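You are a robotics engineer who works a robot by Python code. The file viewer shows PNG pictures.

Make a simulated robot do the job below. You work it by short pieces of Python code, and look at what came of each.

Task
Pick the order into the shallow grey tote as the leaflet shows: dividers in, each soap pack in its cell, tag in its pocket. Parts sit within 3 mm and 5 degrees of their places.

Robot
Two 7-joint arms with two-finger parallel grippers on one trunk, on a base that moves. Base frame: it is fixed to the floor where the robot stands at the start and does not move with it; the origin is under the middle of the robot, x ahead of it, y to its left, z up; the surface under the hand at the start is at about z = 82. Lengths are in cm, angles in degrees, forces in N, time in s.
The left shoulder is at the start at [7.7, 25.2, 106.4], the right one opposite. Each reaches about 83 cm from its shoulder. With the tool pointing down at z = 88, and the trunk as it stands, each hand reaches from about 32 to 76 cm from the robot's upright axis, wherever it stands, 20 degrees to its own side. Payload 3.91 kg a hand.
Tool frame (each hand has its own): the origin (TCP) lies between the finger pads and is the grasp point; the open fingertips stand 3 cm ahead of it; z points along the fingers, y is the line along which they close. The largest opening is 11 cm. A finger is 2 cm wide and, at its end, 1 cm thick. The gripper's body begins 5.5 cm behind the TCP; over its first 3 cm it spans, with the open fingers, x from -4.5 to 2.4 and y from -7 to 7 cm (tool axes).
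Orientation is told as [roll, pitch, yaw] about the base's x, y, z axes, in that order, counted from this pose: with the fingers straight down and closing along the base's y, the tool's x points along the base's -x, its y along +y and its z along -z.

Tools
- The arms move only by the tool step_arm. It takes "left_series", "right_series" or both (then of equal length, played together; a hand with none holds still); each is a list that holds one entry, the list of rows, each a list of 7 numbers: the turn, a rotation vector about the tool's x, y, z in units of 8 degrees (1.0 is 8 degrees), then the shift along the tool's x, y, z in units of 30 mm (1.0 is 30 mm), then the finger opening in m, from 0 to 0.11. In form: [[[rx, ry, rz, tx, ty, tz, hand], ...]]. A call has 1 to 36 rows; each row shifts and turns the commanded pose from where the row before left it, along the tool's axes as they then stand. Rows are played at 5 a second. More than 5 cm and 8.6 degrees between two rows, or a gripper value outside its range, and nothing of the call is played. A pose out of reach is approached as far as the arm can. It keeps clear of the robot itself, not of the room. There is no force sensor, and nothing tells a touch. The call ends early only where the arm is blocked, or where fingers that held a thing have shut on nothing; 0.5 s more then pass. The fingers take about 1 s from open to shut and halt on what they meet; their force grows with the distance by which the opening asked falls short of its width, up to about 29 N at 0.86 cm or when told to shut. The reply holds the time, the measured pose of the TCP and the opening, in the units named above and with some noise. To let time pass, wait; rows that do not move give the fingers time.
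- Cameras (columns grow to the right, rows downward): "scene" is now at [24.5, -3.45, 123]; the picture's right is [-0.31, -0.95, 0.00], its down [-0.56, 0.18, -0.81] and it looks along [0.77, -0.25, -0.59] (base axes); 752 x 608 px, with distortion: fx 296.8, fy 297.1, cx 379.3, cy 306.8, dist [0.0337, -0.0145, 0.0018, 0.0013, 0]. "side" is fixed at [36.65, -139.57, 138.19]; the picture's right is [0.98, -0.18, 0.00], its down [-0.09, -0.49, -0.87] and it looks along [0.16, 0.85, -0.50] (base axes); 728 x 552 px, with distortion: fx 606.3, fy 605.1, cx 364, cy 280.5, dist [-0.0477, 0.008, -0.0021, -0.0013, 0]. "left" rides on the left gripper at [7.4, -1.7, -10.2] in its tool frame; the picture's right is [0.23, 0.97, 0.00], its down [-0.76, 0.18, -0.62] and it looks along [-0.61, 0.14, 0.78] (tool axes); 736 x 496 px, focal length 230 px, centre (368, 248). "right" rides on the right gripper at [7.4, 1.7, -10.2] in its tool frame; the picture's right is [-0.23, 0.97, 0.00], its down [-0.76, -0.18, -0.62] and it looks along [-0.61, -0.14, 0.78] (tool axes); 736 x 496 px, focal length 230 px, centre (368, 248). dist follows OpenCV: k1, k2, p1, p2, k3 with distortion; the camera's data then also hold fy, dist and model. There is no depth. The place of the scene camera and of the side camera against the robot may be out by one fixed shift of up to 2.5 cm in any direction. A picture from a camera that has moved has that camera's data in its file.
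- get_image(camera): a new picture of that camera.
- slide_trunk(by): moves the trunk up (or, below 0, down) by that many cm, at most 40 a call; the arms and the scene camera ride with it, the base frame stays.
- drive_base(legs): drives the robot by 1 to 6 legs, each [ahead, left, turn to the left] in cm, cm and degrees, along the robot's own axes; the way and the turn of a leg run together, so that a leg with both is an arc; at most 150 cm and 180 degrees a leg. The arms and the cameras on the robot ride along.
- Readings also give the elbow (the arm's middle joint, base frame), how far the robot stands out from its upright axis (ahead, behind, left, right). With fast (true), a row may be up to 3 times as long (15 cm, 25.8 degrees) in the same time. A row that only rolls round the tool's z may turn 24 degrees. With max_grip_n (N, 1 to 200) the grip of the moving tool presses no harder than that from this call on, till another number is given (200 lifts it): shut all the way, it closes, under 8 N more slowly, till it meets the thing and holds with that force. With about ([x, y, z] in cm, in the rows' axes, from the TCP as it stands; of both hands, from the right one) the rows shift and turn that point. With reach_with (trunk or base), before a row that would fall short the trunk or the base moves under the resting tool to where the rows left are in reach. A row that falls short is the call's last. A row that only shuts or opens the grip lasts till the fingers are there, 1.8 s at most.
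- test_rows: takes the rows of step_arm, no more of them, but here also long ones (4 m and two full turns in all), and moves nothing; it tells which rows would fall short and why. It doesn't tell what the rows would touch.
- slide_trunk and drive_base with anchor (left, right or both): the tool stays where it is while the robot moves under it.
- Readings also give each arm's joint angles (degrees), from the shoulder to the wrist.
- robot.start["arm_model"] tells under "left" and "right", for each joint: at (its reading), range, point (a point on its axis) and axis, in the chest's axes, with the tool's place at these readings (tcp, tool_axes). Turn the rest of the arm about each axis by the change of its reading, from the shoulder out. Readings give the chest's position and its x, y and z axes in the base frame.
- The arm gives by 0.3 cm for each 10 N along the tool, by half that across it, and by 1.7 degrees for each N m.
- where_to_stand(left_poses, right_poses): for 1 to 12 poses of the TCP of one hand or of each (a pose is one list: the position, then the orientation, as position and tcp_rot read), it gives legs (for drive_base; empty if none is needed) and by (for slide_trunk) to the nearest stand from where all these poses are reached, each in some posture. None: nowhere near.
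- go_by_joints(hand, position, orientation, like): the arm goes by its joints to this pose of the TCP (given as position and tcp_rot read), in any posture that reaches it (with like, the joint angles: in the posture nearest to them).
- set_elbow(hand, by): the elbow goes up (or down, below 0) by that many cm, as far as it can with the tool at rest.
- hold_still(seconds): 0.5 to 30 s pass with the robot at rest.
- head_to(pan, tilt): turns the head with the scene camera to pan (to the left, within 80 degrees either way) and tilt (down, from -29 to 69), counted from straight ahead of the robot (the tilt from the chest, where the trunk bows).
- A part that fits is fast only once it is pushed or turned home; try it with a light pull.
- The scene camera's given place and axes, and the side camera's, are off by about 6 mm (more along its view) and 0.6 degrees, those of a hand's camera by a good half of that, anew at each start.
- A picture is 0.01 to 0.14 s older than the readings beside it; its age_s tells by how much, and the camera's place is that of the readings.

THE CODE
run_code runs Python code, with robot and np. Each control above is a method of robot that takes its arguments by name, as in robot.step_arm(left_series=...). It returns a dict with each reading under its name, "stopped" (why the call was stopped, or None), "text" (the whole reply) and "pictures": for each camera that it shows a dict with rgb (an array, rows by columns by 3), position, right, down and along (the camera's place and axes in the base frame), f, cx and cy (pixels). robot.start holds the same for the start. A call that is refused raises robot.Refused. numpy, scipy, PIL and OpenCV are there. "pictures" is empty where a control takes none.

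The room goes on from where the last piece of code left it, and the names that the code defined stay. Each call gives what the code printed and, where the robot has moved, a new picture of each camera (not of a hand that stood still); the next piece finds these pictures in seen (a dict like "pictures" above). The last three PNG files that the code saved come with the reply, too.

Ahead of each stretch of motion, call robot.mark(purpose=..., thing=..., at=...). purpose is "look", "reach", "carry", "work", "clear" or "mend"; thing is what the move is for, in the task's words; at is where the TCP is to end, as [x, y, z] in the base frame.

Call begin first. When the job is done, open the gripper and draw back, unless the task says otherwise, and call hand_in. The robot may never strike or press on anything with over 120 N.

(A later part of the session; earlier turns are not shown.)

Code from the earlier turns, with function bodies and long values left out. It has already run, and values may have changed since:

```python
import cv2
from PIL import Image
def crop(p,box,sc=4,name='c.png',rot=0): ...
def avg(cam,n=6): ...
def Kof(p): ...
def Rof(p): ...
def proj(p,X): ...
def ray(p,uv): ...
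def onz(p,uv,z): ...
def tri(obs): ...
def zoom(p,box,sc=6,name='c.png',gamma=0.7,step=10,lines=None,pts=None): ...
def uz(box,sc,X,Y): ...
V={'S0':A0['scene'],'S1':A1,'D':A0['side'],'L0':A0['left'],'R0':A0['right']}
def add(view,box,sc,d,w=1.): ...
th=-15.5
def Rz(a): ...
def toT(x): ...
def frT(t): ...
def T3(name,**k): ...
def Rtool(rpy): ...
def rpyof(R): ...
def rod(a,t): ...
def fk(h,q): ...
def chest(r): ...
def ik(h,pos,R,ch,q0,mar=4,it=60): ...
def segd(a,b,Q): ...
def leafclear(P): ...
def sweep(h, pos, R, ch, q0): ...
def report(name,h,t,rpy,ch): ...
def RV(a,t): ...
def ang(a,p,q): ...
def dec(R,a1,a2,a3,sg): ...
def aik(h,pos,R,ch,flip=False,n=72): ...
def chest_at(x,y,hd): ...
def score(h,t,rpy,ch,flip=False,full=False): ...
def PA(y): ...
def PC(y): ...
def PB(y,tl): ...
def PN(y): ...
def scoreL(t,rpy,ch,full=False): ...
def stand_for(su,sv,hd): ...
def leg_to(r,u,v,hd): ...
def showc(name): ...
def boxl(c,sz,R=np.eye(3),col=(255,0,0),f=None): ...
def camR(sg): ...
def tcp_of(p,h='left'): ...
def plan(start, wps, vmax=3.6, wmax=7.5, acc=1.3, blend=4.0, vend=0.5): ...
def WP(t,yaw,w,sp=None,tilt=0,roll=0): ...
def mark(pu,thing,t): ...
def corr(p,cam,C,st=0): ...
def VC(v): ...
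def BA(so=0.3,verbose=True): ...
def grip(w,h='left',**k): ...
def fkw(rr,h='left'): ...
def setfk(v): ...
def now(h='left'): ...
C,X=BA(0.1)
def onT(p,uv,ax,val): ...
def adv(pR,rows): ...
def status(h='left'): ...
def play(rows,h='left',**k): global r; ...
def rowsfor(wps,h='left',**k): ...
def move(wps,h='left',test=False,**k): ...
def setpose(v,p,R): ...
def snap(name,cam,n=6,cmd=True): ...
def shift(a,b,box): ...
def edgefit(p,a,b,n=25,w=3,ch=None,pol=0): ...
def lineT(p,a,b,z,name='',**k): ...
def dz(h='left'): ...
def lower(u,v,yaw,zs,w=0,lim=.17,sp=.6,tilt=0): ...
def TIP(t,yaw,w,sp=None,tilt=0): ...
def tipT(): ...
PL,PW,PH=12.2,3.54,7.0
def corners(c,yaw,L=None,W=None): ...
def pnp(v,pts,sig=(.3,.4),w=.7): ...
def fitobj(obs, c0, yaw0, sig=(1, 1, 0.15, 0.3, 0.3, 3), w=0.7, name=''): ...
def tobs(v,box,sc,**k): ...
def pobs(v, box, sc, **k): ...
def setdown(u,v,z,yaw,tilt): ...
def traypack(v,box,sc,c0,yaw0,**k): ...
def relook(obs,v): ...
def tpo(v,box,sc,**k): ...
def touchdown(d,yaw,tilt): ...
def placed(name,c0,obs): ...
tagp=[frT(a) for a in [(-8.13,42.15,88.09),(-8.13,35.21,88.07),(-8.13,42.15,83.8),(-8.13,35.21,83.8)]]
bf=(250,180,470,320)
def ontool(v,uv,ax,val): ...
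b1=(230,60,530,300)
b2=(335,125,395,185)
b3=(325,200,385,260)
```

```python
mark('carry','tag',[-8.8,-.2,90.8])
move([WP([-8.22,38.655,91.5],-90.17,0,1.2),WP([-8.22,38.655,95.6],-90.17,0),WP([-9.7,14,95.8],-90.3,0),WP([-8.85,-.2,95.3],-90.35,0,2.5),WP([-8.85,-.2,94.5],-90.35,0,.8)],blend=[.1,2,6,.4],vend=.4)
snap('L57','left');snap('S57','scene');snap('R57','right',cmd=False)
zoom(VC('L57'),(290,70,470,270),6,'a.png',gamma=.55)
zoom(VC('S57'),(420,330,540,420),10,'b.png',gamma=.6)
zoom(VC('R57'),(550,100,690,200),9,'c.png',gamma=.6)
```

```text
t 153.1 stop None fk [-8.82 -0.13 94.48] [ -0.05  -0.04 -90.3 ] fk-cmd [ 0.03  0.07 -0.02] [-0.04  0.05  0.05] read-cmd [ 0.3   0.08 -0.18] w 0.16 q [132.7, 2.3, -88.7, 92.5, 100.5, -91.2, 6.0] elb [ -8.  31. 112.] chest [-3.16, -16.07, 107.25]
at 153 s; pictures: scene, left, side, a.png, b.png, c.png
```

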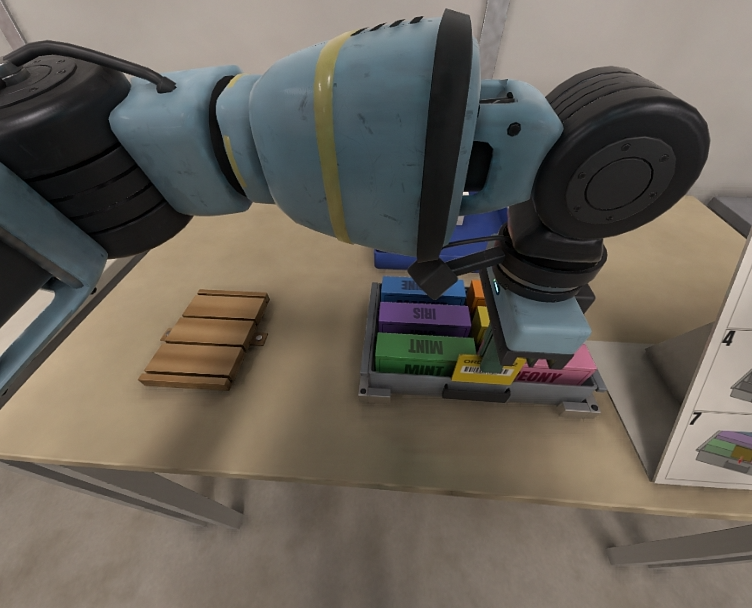

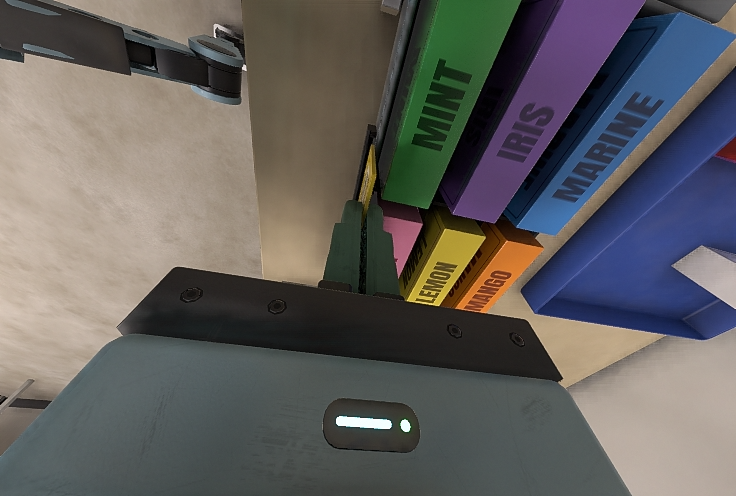

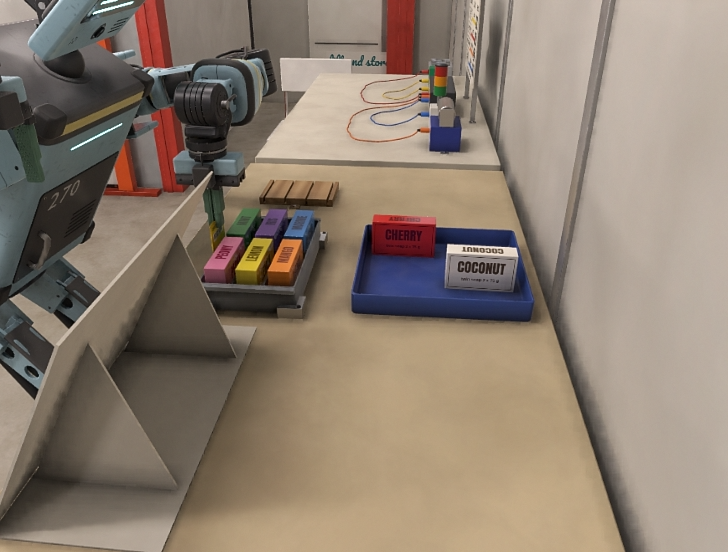

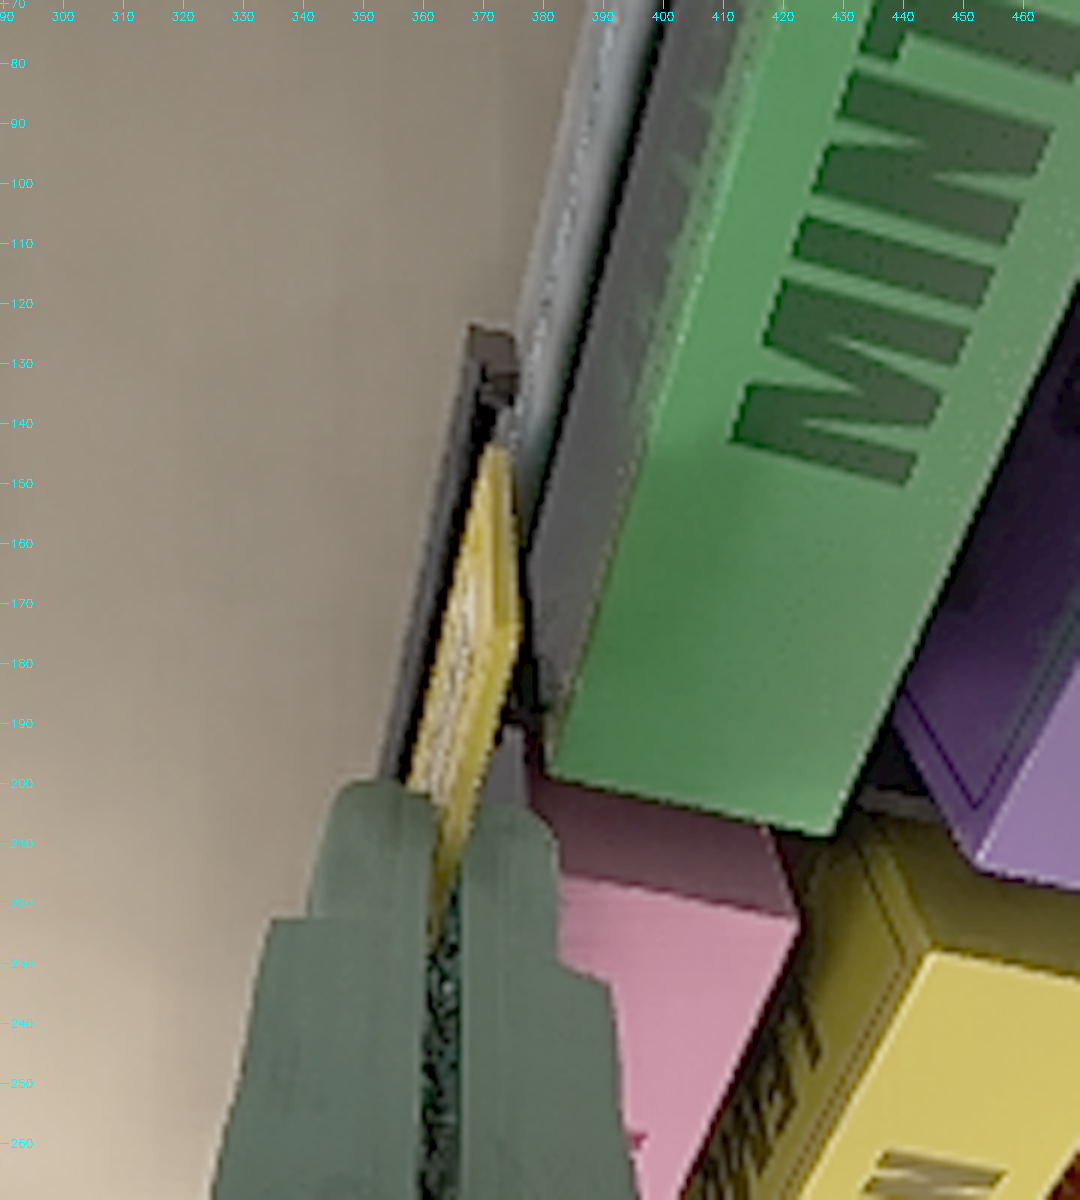

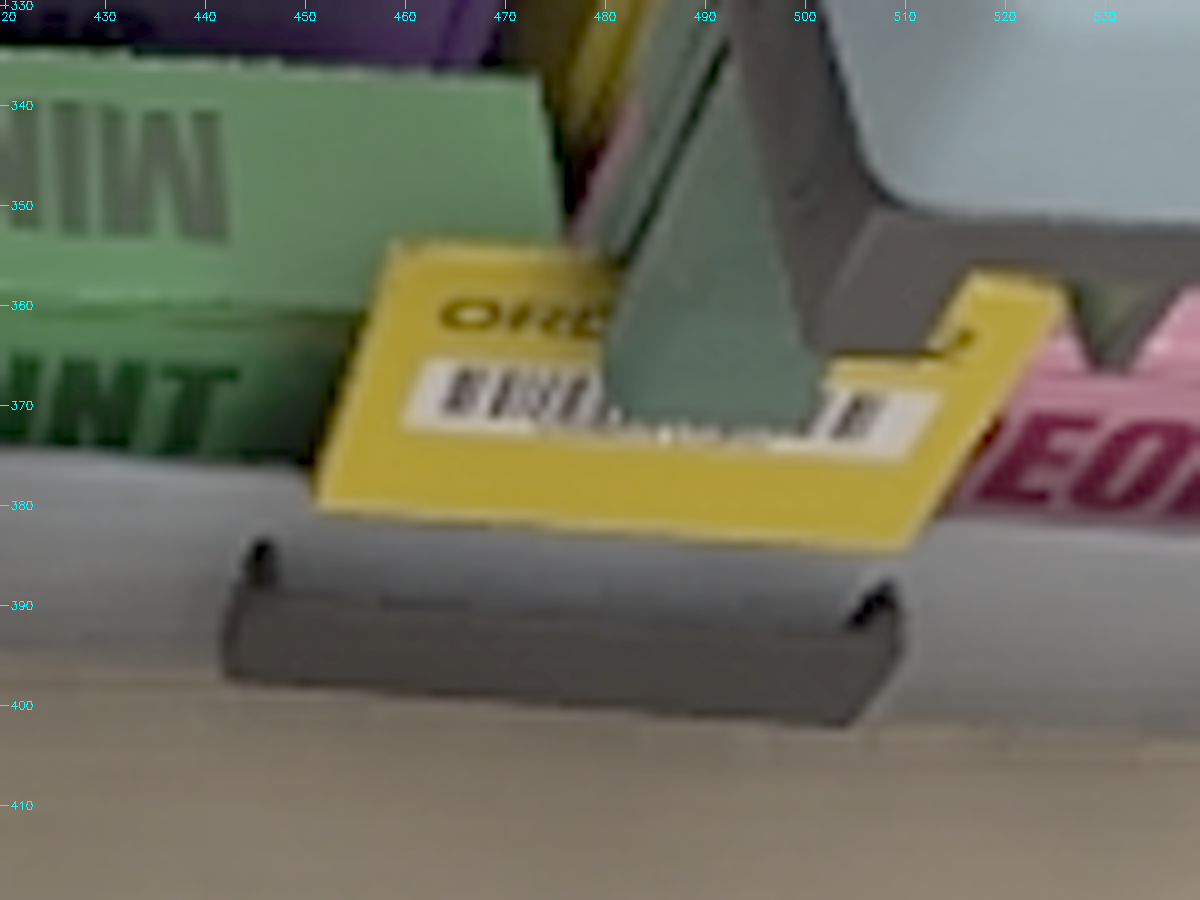

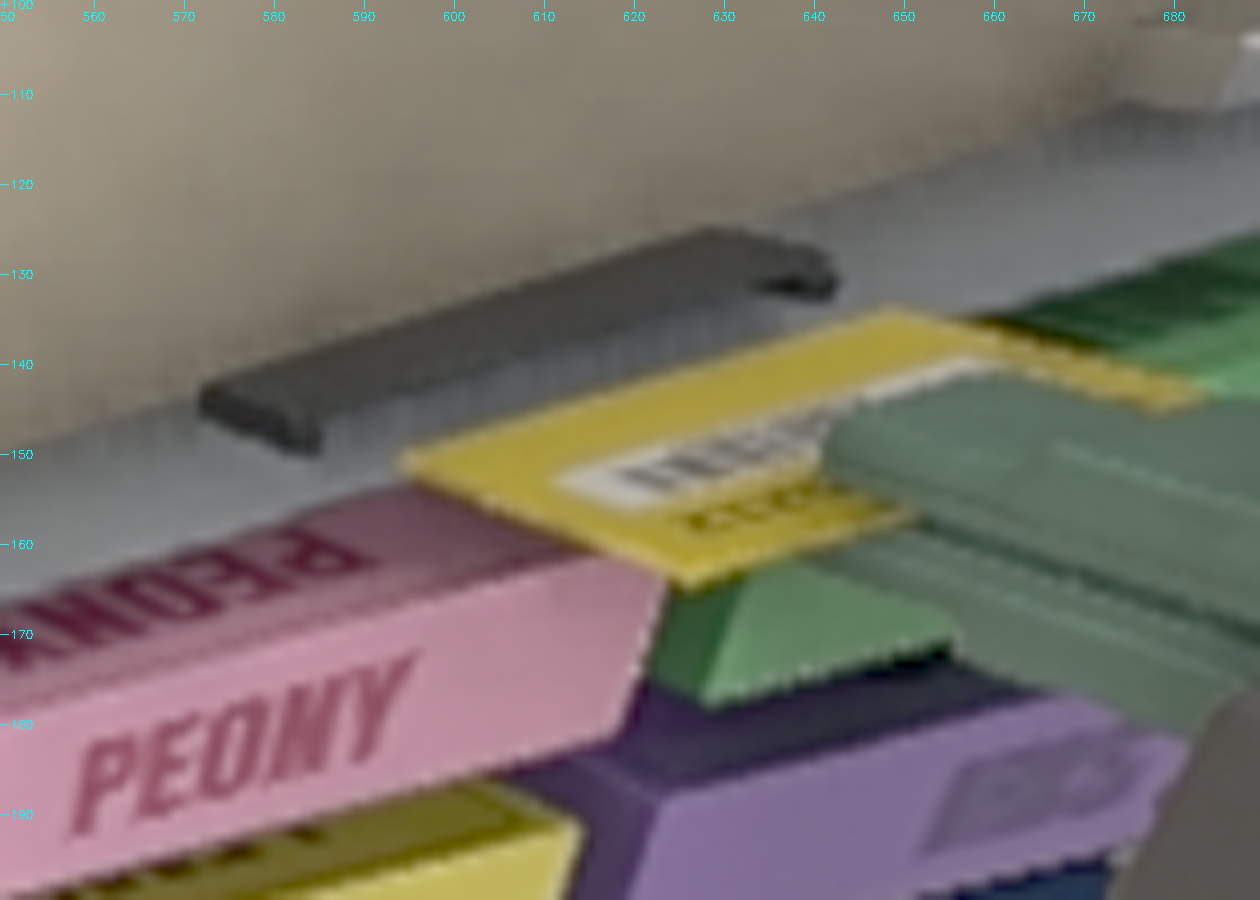

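```python
b2=(345,110,405,190)
zoom(VC('L57'),b2,15,'a.png',gamma=.5)
bs=(420,330,540,420);S=VC('S57');L=VC('L57');bl=(290,70,470,270)
# tag corners (front face u=-8.97) and pocket corners (front face u=-9.15) in scene view
for n,q,u in [('tagBL',(314,510),-8.95),('tagBR',(908,551),-8.99),('tagTL',(388,252),-8.95),('tagTR',(1068,296),-8.99),('pkBL',(224,680),-9.13),('pkBR',(852,728),-9.18),('pkTL',(236,590),-9.13),('pkTR',(905,637),-9.18),('postL',(263,538),-8.55),('postR',(887,580),-8.6)]:
    print(n,onT(S,uz(bs,10,*q),0,u))
print('hand cam')
for n,q,z in [('mintFR',(546,777),89.45),('mintBR',(832,837),89.45),('peonyBL',(799,920),89.45),('irisFR',(974,866),89.45),('lemonFL',(930,950),89.45),('tagTL',(508,626),93.13),('tagBL',(496,447),87.55)]:
    print(n,onT(L,uz(bl,6,*q),2,z))
print(toT(L['position']))
```

```text
tagBL [-8.95  3.25 87.48]
tagBR [-8.99 -3.71 87.5 ]
tagTL [-8.95  3.43 93.13]
tagTR [-8.99 -3.59 93.12]
pkBL [-9.13  3.7  83.18]
pkBR [-9.18 -4.31 83.15]
pkTL [-9.13  3.92 85.68]
pkTR [-9.18 -4.18 85.71]
postL [-8.55  3.58 85.96]
postR [-8.6  -4.   86.03]
hand cam
mintFR [-7.53  0.24 89.45]
mintBR [-3.86  0.23 89.45]
peonyBL [-3.81 -1.   89.45]
irisFR [-1.96  0.24 89.45]
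lemonFL [-1.96 -1.06 89.45]
tagTL [-8.82  3.31 93.13]
tagBL [-8.84  3.28 87.55]
[-10.08   7.56 104.64]
at 153 s; pictures: a.png
```

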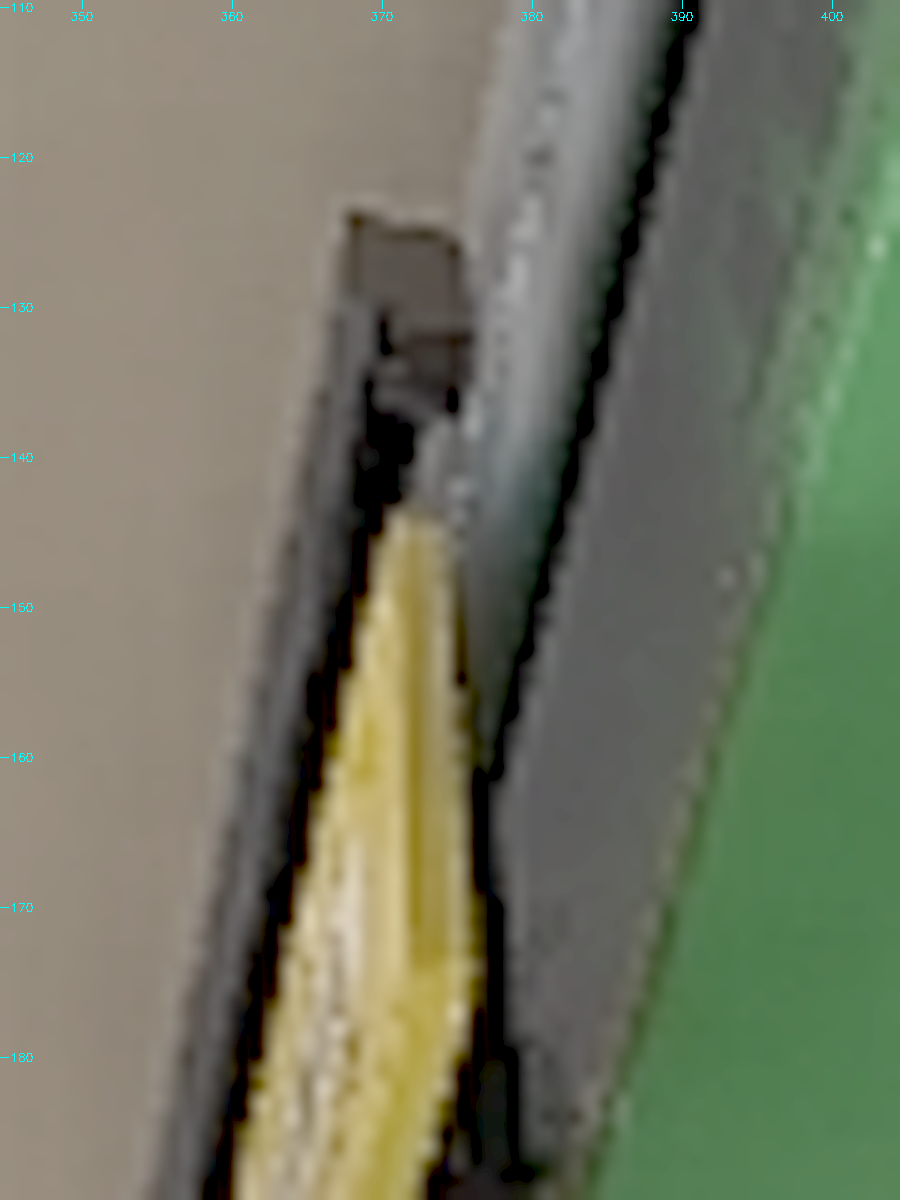

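```python
def ortho(v,ur,vr,z,res=.02):
    p=VC(v);U,W=np.meshgrid(np.arange(*ur,res),np.arange(vr[1],vr[0],-res))
    P=np.c_[U.ravel(),W.ravel(),np.full(U.size,z)];o=frT([0,0,0]);Q=P@Rz(th).T+o
    q=proj(p,Q).reshape(U.shape+(2,)).astype(np.float32)
    return cv2.remap(p['rgb'],q[...,0],q[...,1],cv2.INTER_CUBIC)
def showo(v,ur,vr,z,name,res=.01,g=.5):
    im=(255*(ortho(v,ur,vr,z,res)/255.)**g).astype(np.uint8).copy()
    for u in np.arange(np.ceil(ur[0]*2)/2,ur[1],.5):
        x=int(round((u-ur[0])/res));cv2.line(im,(x,0),(x,12),(0,255,255),1);cv2.putText(im,'%.1f'%u,(x-16,24),0,.38,(0,255,255),1)
    for w in np.arange(np.ceil(vr[0]),vr[1],1):
        y=int(round((vr[1]-w)/res));cv2.line(im,(0,y),(12,y),(0,255,255),1);cv2.putText(im,'%.0f'%w,(14,y+4),0,.4,(0,255,255),1)
    if name: Image.fromarray(im).save(name)
    return im
Image.fromarray(np.hstack([showo('L57',(-10.5,-7),(-3,8),z,None) for z in (85.7,87.03,87.5)])).save('a.png')
zoom(VC('L57'),(370,0,736,320),4,'b.png',gamma=.7)
```

```text
at 153 s; pictures: a.png, b.png
```

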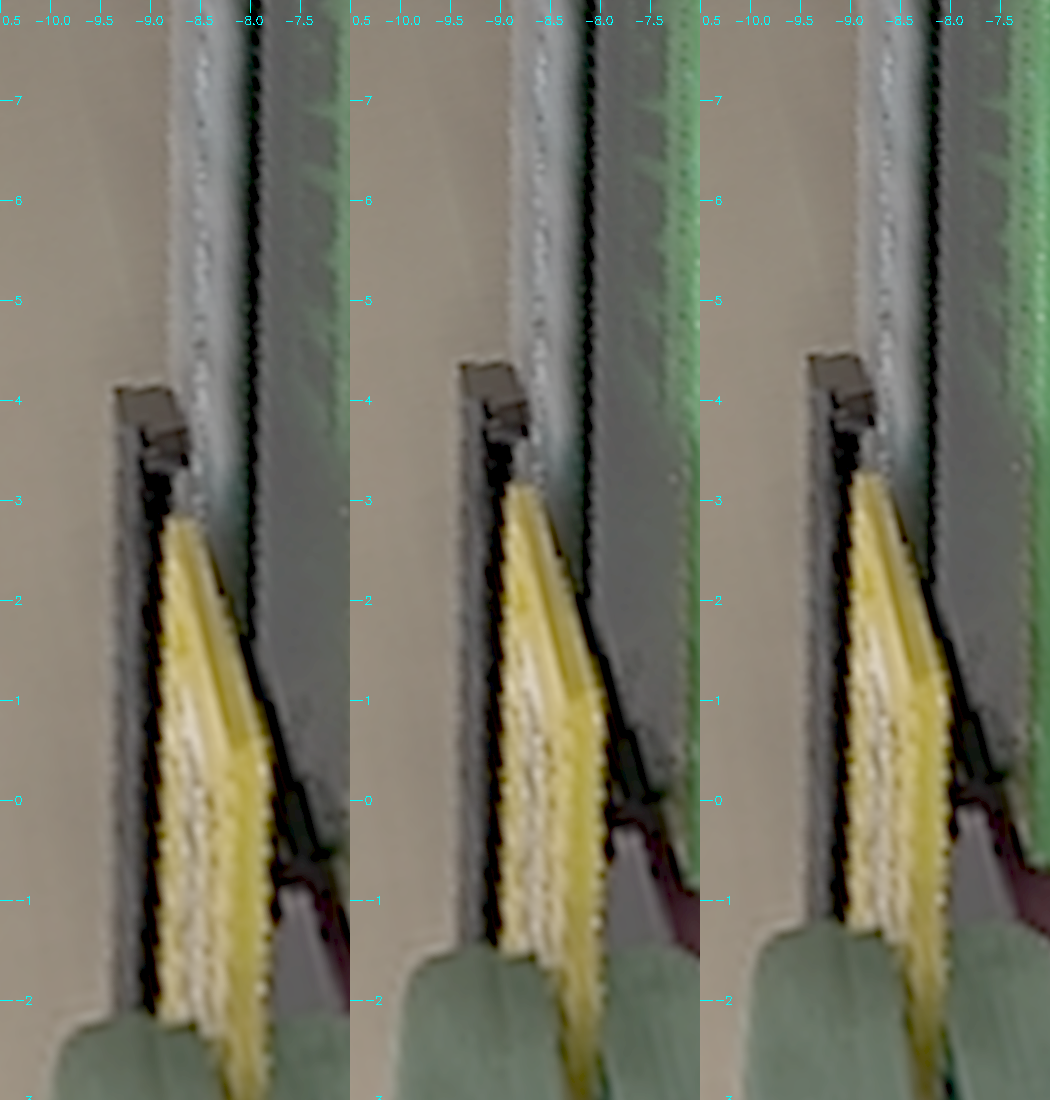

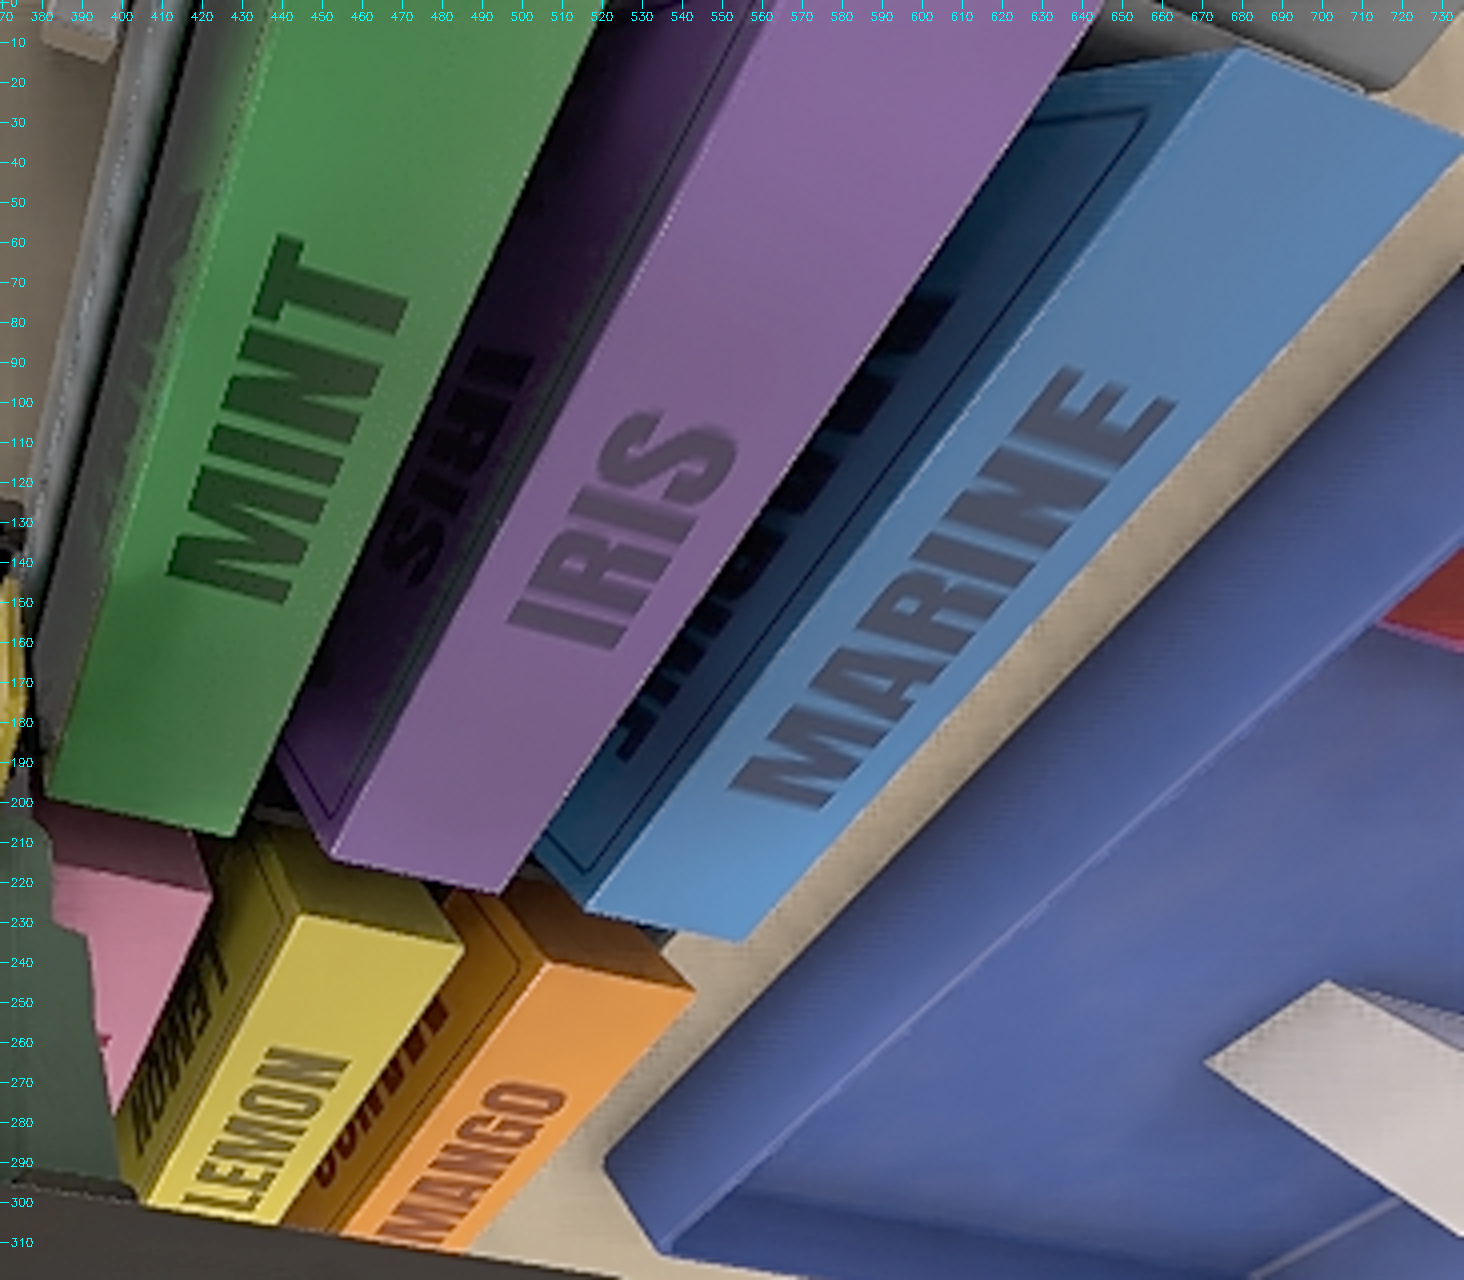

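```python
b4=(370,0,736,320)
cen={'mint':(-5.62,6.54),'iris':(-.17,6.51),'marine':(5.21,6.55),'peony':(-5.59,-6.89),'lemon':(-.22,-6.95),'mango':(5.16,-6.93)}
def pc(n,c): return frT(np.r_[cen[n],89.45]+Rz(-.38)@np.array([(-1 if c[0]=='F' else 1)*PW/2,(1 if c[1]=='L' else -1)*PL/2,0]))
obs=[('mint','BR',(236,838)),('iris','FR',(329,858)),('iris','BR',(500,894)),('marine','FR',(586,909)),('marine','BR',(741,943)),('marine','FL',(1240,47)),('peony','BL',(213,893)),('lemon','FL',(300,913)),('lemon','BL',(464,944)),('mango','FL',(546,962)),('mango','BL',(697,990))]
pp,RR=pnp('L57',[(pc(n,c),uz(b4,4,*q)) for n,c,q in obs])
br=(550,100,690,200);Rr=VC('R57')
for n,q,u in [('tagBL',(897,307),-8.95),('tagBR',(398,462),-8.99),('tagTR',(688,585),-8.99),('pkBL',(712,228),-9.33),('pkBR',(203,384),-9.38),('postL',(834,298),-8.6),('postR',(312,455),-8.65)]:
    print(n,onT(Rr,uz(br,9,*q),0,u))
for n,qs,qr in [('tagBL',(314,510),(897,307)),('tagBR',(908,551),(398,462)),('pkBL',(224,680),(712,228)),('pkBR',(852,728),(203,384)),('postL',(263,538),(836,296)),('postR',(887,580),(312,455))]:
    x,e=tri([(S,uz(bs,10,*qs)),(Rr,uz(br,9,*qr))]);print(n,toT(x),e)
for n,q,u in [('pkBL',(224,680),-9.33),('pkBR',(852,728),-9.38),('pkTL',(236,590),-9.33),('pkTR',(905,637),-9.38),('postL',(263,538),-8.6),('postR',(887,580),-8.65)]:
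    print(n,onT(S,uz(bs,10,*q),0,u))
```

```text
pnp delta [ 0.    0.16 -0.05  0.    0.01  0.06] res [-0.5 -0.1  0.  -0.1 -0.5  0.  -0.4  0.  -0.2 -0.1  0.  -0.1  0.5  0.1  0.5 -0.1  0.2  0.5  0.3 -0.4  0.1  0.3]
tagBL [-8.95  3.41 87.46]
tagBR [-8.99 -3.81 87.69]
tagTR [-8.99 -4.04 93.51]
pkBL [-9.33  3.65 83.63]
pkBR [-9.38 -4.28 83.63]
postL [-8.6   3.85 85.96]
postR [-8.65 -3.92 86.01]
tagBL [-9.02  3.28 87.6 ] [array([-0. ,  0.1]), array([0. , 0.1])]
tagBR [-8.95 -3.7  87.53] [array([-0. , -0.4]), array([-0. , -0.3])]
pkBL [-9.28  3.76 83.51] [array([ 0. , -0.1]), array([-0. , -0.1])]
pkBR [-9.32 -4.18 83.48] [array([-0. , -0.1]), array([-0. , -0.1])]
postL [-8.73  3.64 86.21] [array([-0. ,  0.3]), array([0. , 0.3])]
postR [-8.66 -3.97 86.08] [array([0. , 0.2]), array([0. , 0.2])]
pkBL [-9.33  3.78 83.6 ]
pkBR [-9.38 -4.14 83.57]
pkTL [-9.33  4.   86.06]
pkTR [-9.38 -4.01 86.1 ]
postL [-8.6   3.6  86.06]
postR [-8.65 -3.96 86.13]
at 153 s; pictures: none, as the robot has not moved
```

```python
lower(-8.83,-.25,-90.45,[92.55],sp=.6)
snap('L58','left');snap('S58','scene');snap('R58','right',cmd=False)
Image.fromarray(np.hstack([showo('L58',(-10.5,-7),(-3,8),z,None) for z in (85.7,87.03,89.45)])).save('a.png')
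zoom(VC('S58'),(420,330,540,420),10,'b.png',gamma=.6)
zoom(VC('R58'),(550,100,690,200),9,'c.png',gamma=.6)
```

```text
t 154.3 stop None fk [-8.83 -0.12 92.61] [ -0.11  -0.07 -90.28] fk-cmd [-0.    0.13  0.06] [-0.07  0.11  0.17] read-cmd [ 0.1   0.13 -0.02] w 0.16 q [130.9, 2.4, -89.9, 93.2, 98.7, -89.9, 6.4] elb [ -8.  31. 111.] chest [-3.16, -16.08, 107.25]
at 154 s; pictures: scene, left, side, a.png, b.png, c.png
```

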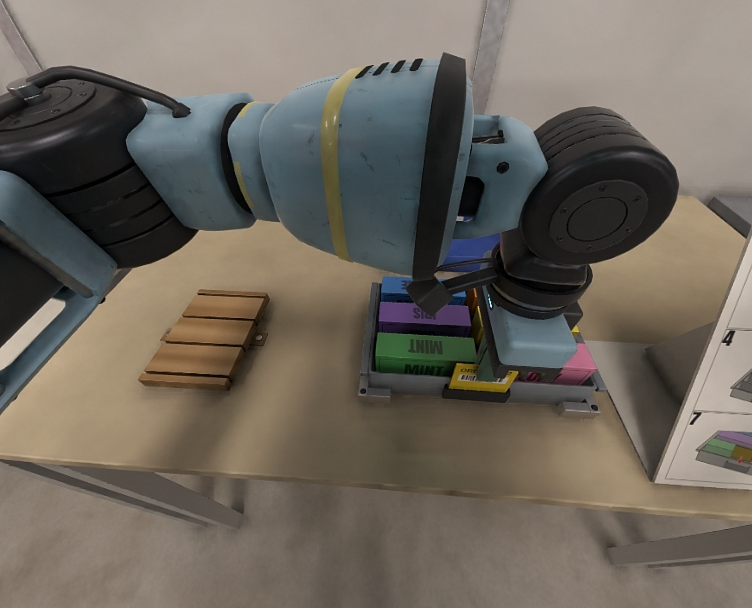

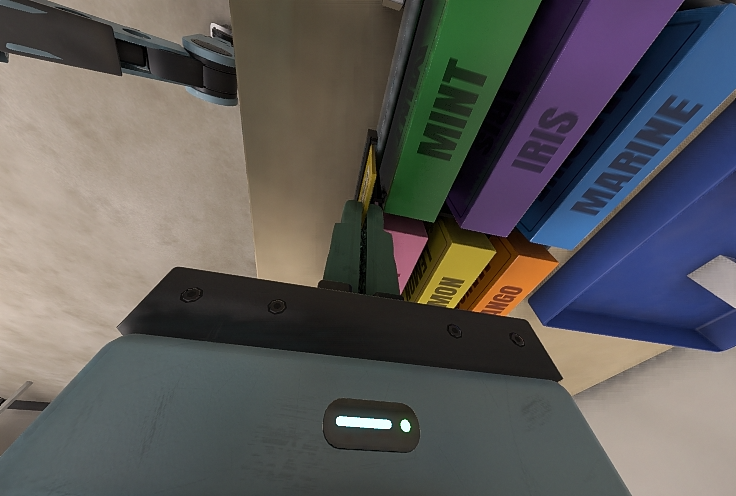

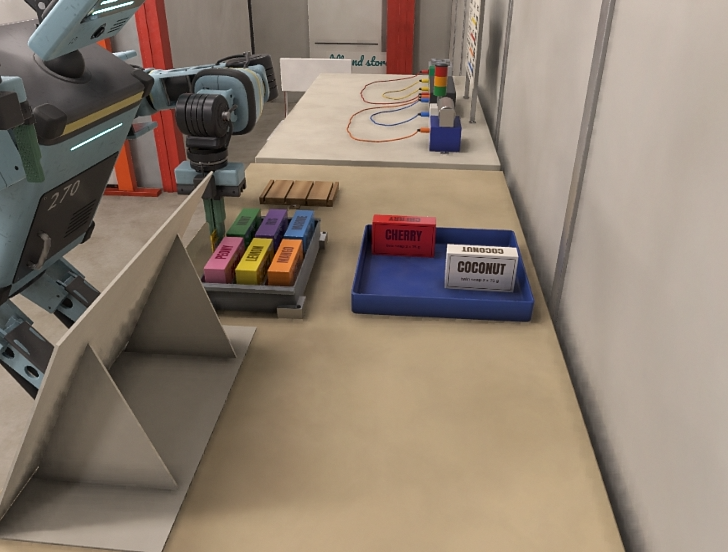

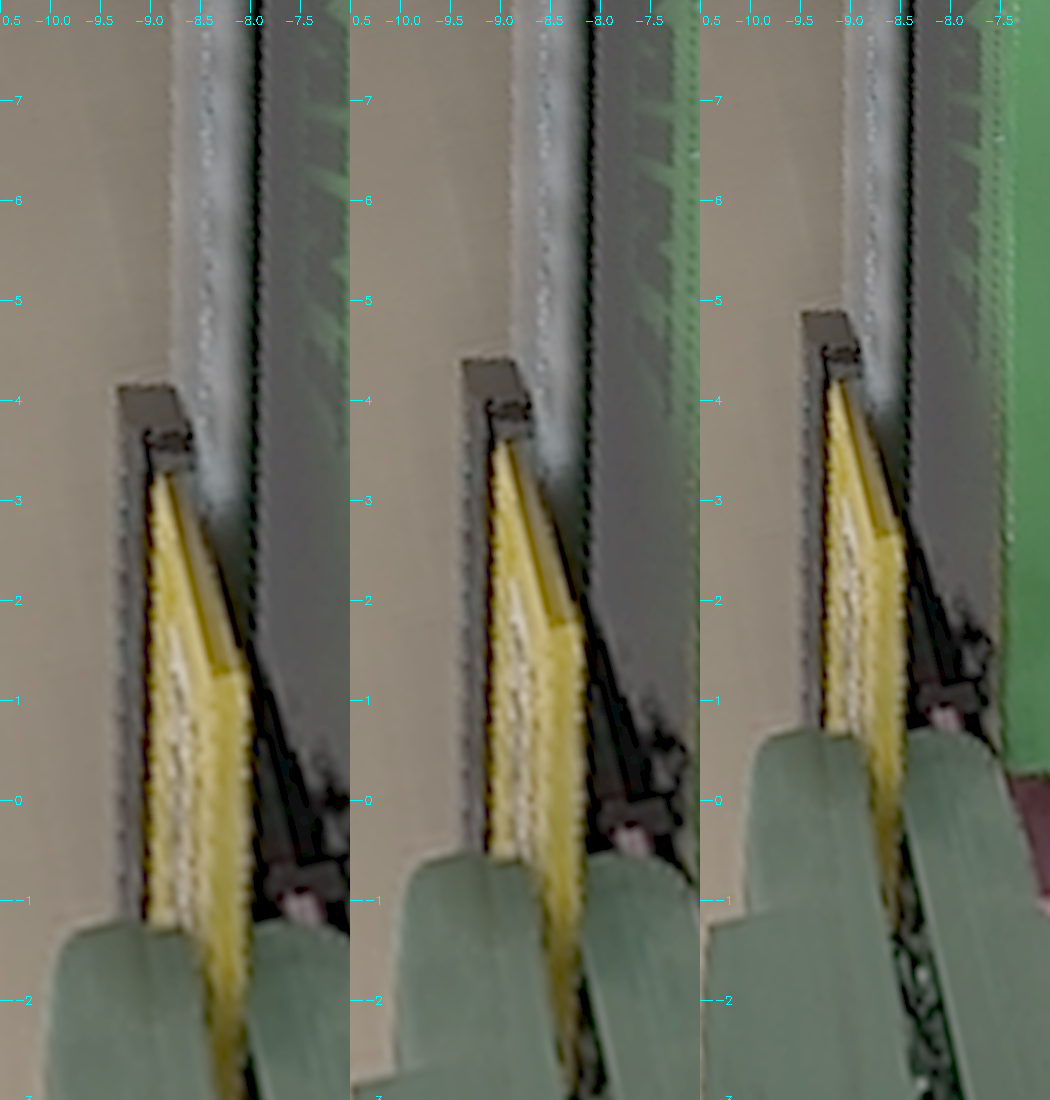

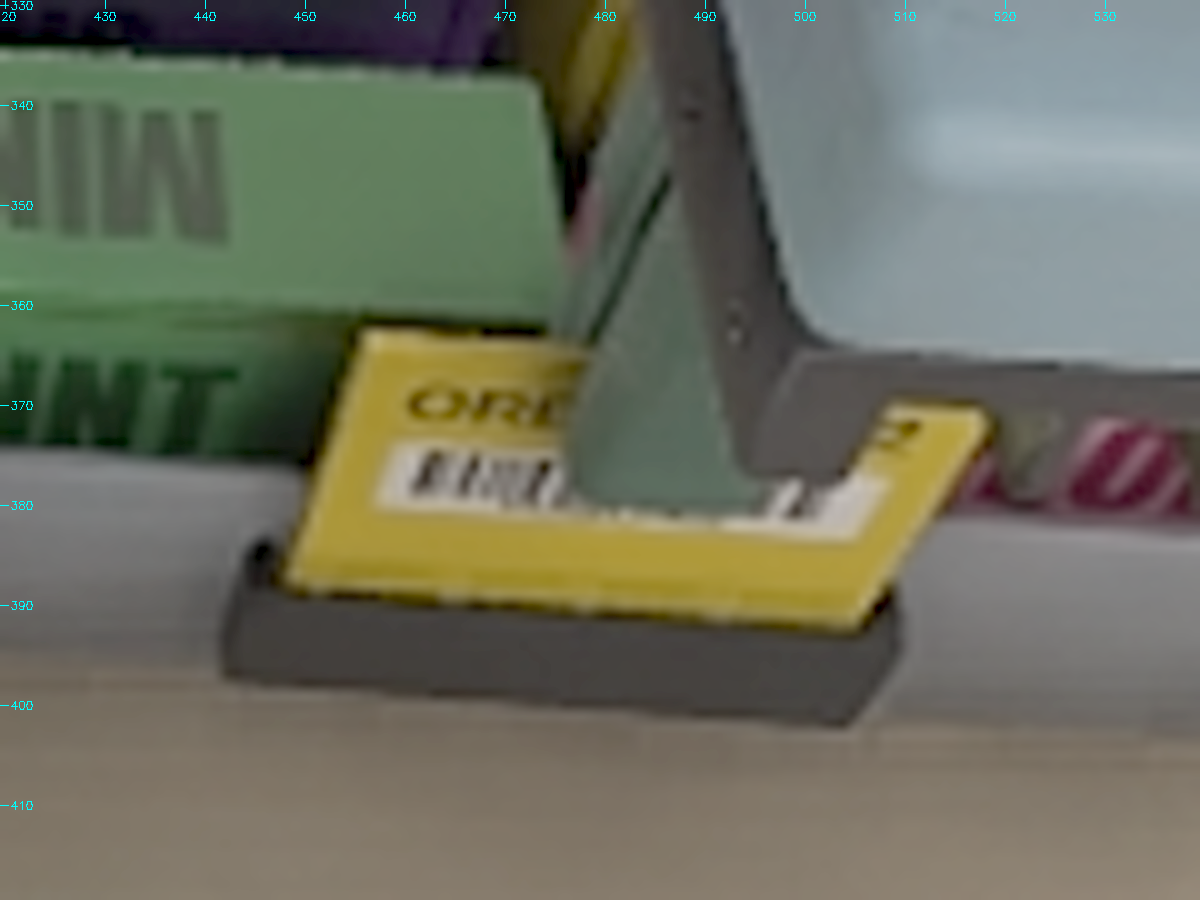

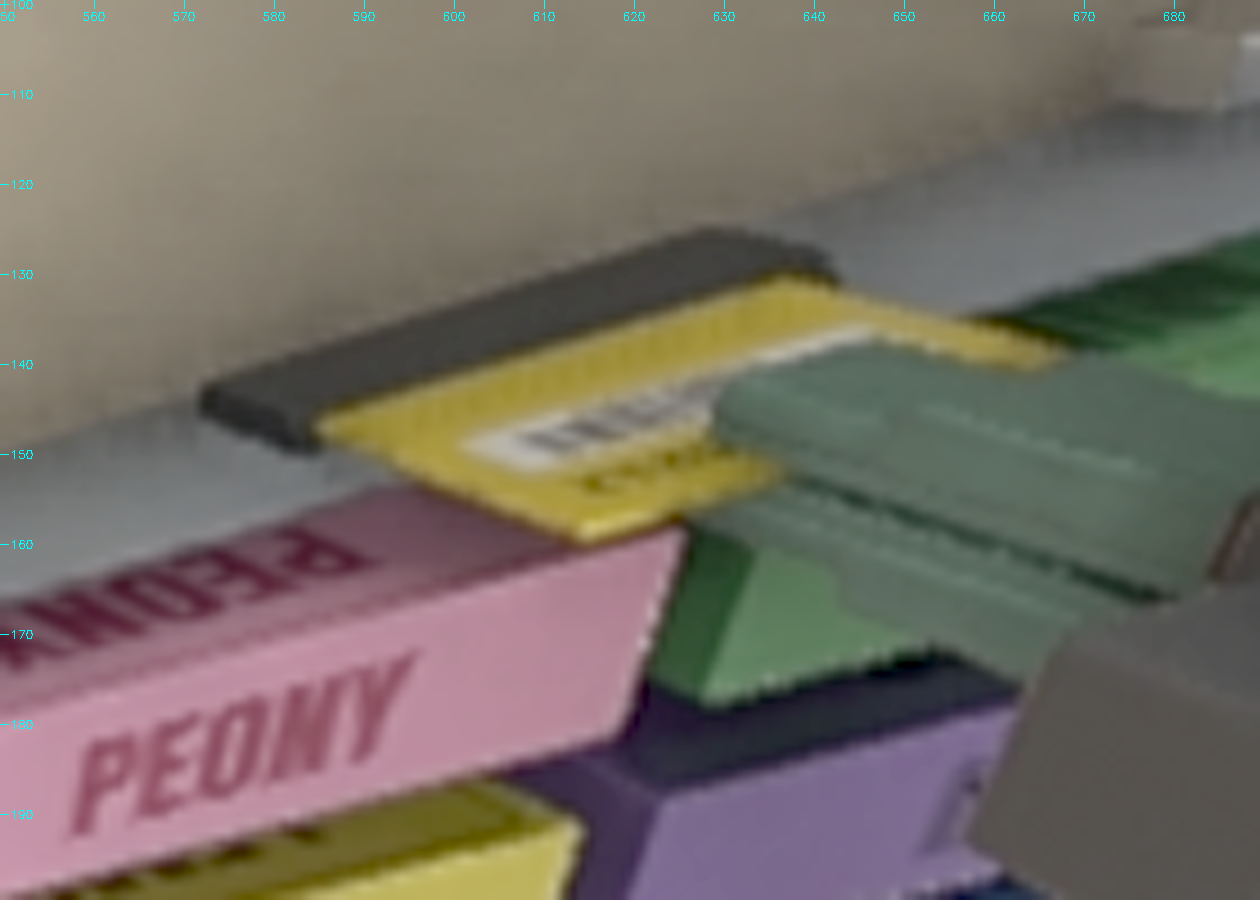

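```python
lower(-8.82,-.25,-90.45,[91.0,90.6],sp=.5)
snap('L59','left');snap('S59','scene');snap('R59','right',cmd=False)
Image.fromarray(np.hstack([showo('L59',(-10.5,-7),(-3,8),z,None) for z in (85.7,87.03,89.45)])).save('a.png')
zoom(VC('S59'),(420,330,540,420),10,'b.png',gamma=.6)
zoom(VC('R59'),(550,100,690,200),9,'c.png',gamma=.6)
```

```text
t 155.5 stop None fk [-8.79 -0.14 91.08] [ -0.07  -0.07 -90.24] fk-cmd [0.03 0.11 0.08] [-0.07  0.07  0.21] read-cmd [0.17 0.02 0.1 ] w 0.16 q [129.5, 2.4, -91.0, 93.5, 97.2, -88.8, 6.6] elb [ -8.  31. 110.] chest [-3.17, -16.08, 107.25]
t 155.9 stop None fk [-8.81 -0.14 90.76] [ -0.09  -0.06 -90.22] fk-cmd [0.01 0.11 0.16] [-0.06  0.09  0.23] read-cmd [0.19 0.12 0.02] w 0.16 q [129.2, 2.4, -91.2, 93.6, 96.9, -88.6, 6.7] elb [ -8.  31. 110.] chest [-3.17, -16.08, 107.25]
at 156 s; pictures: scene, left, side, a.png, b.png, c.png
```

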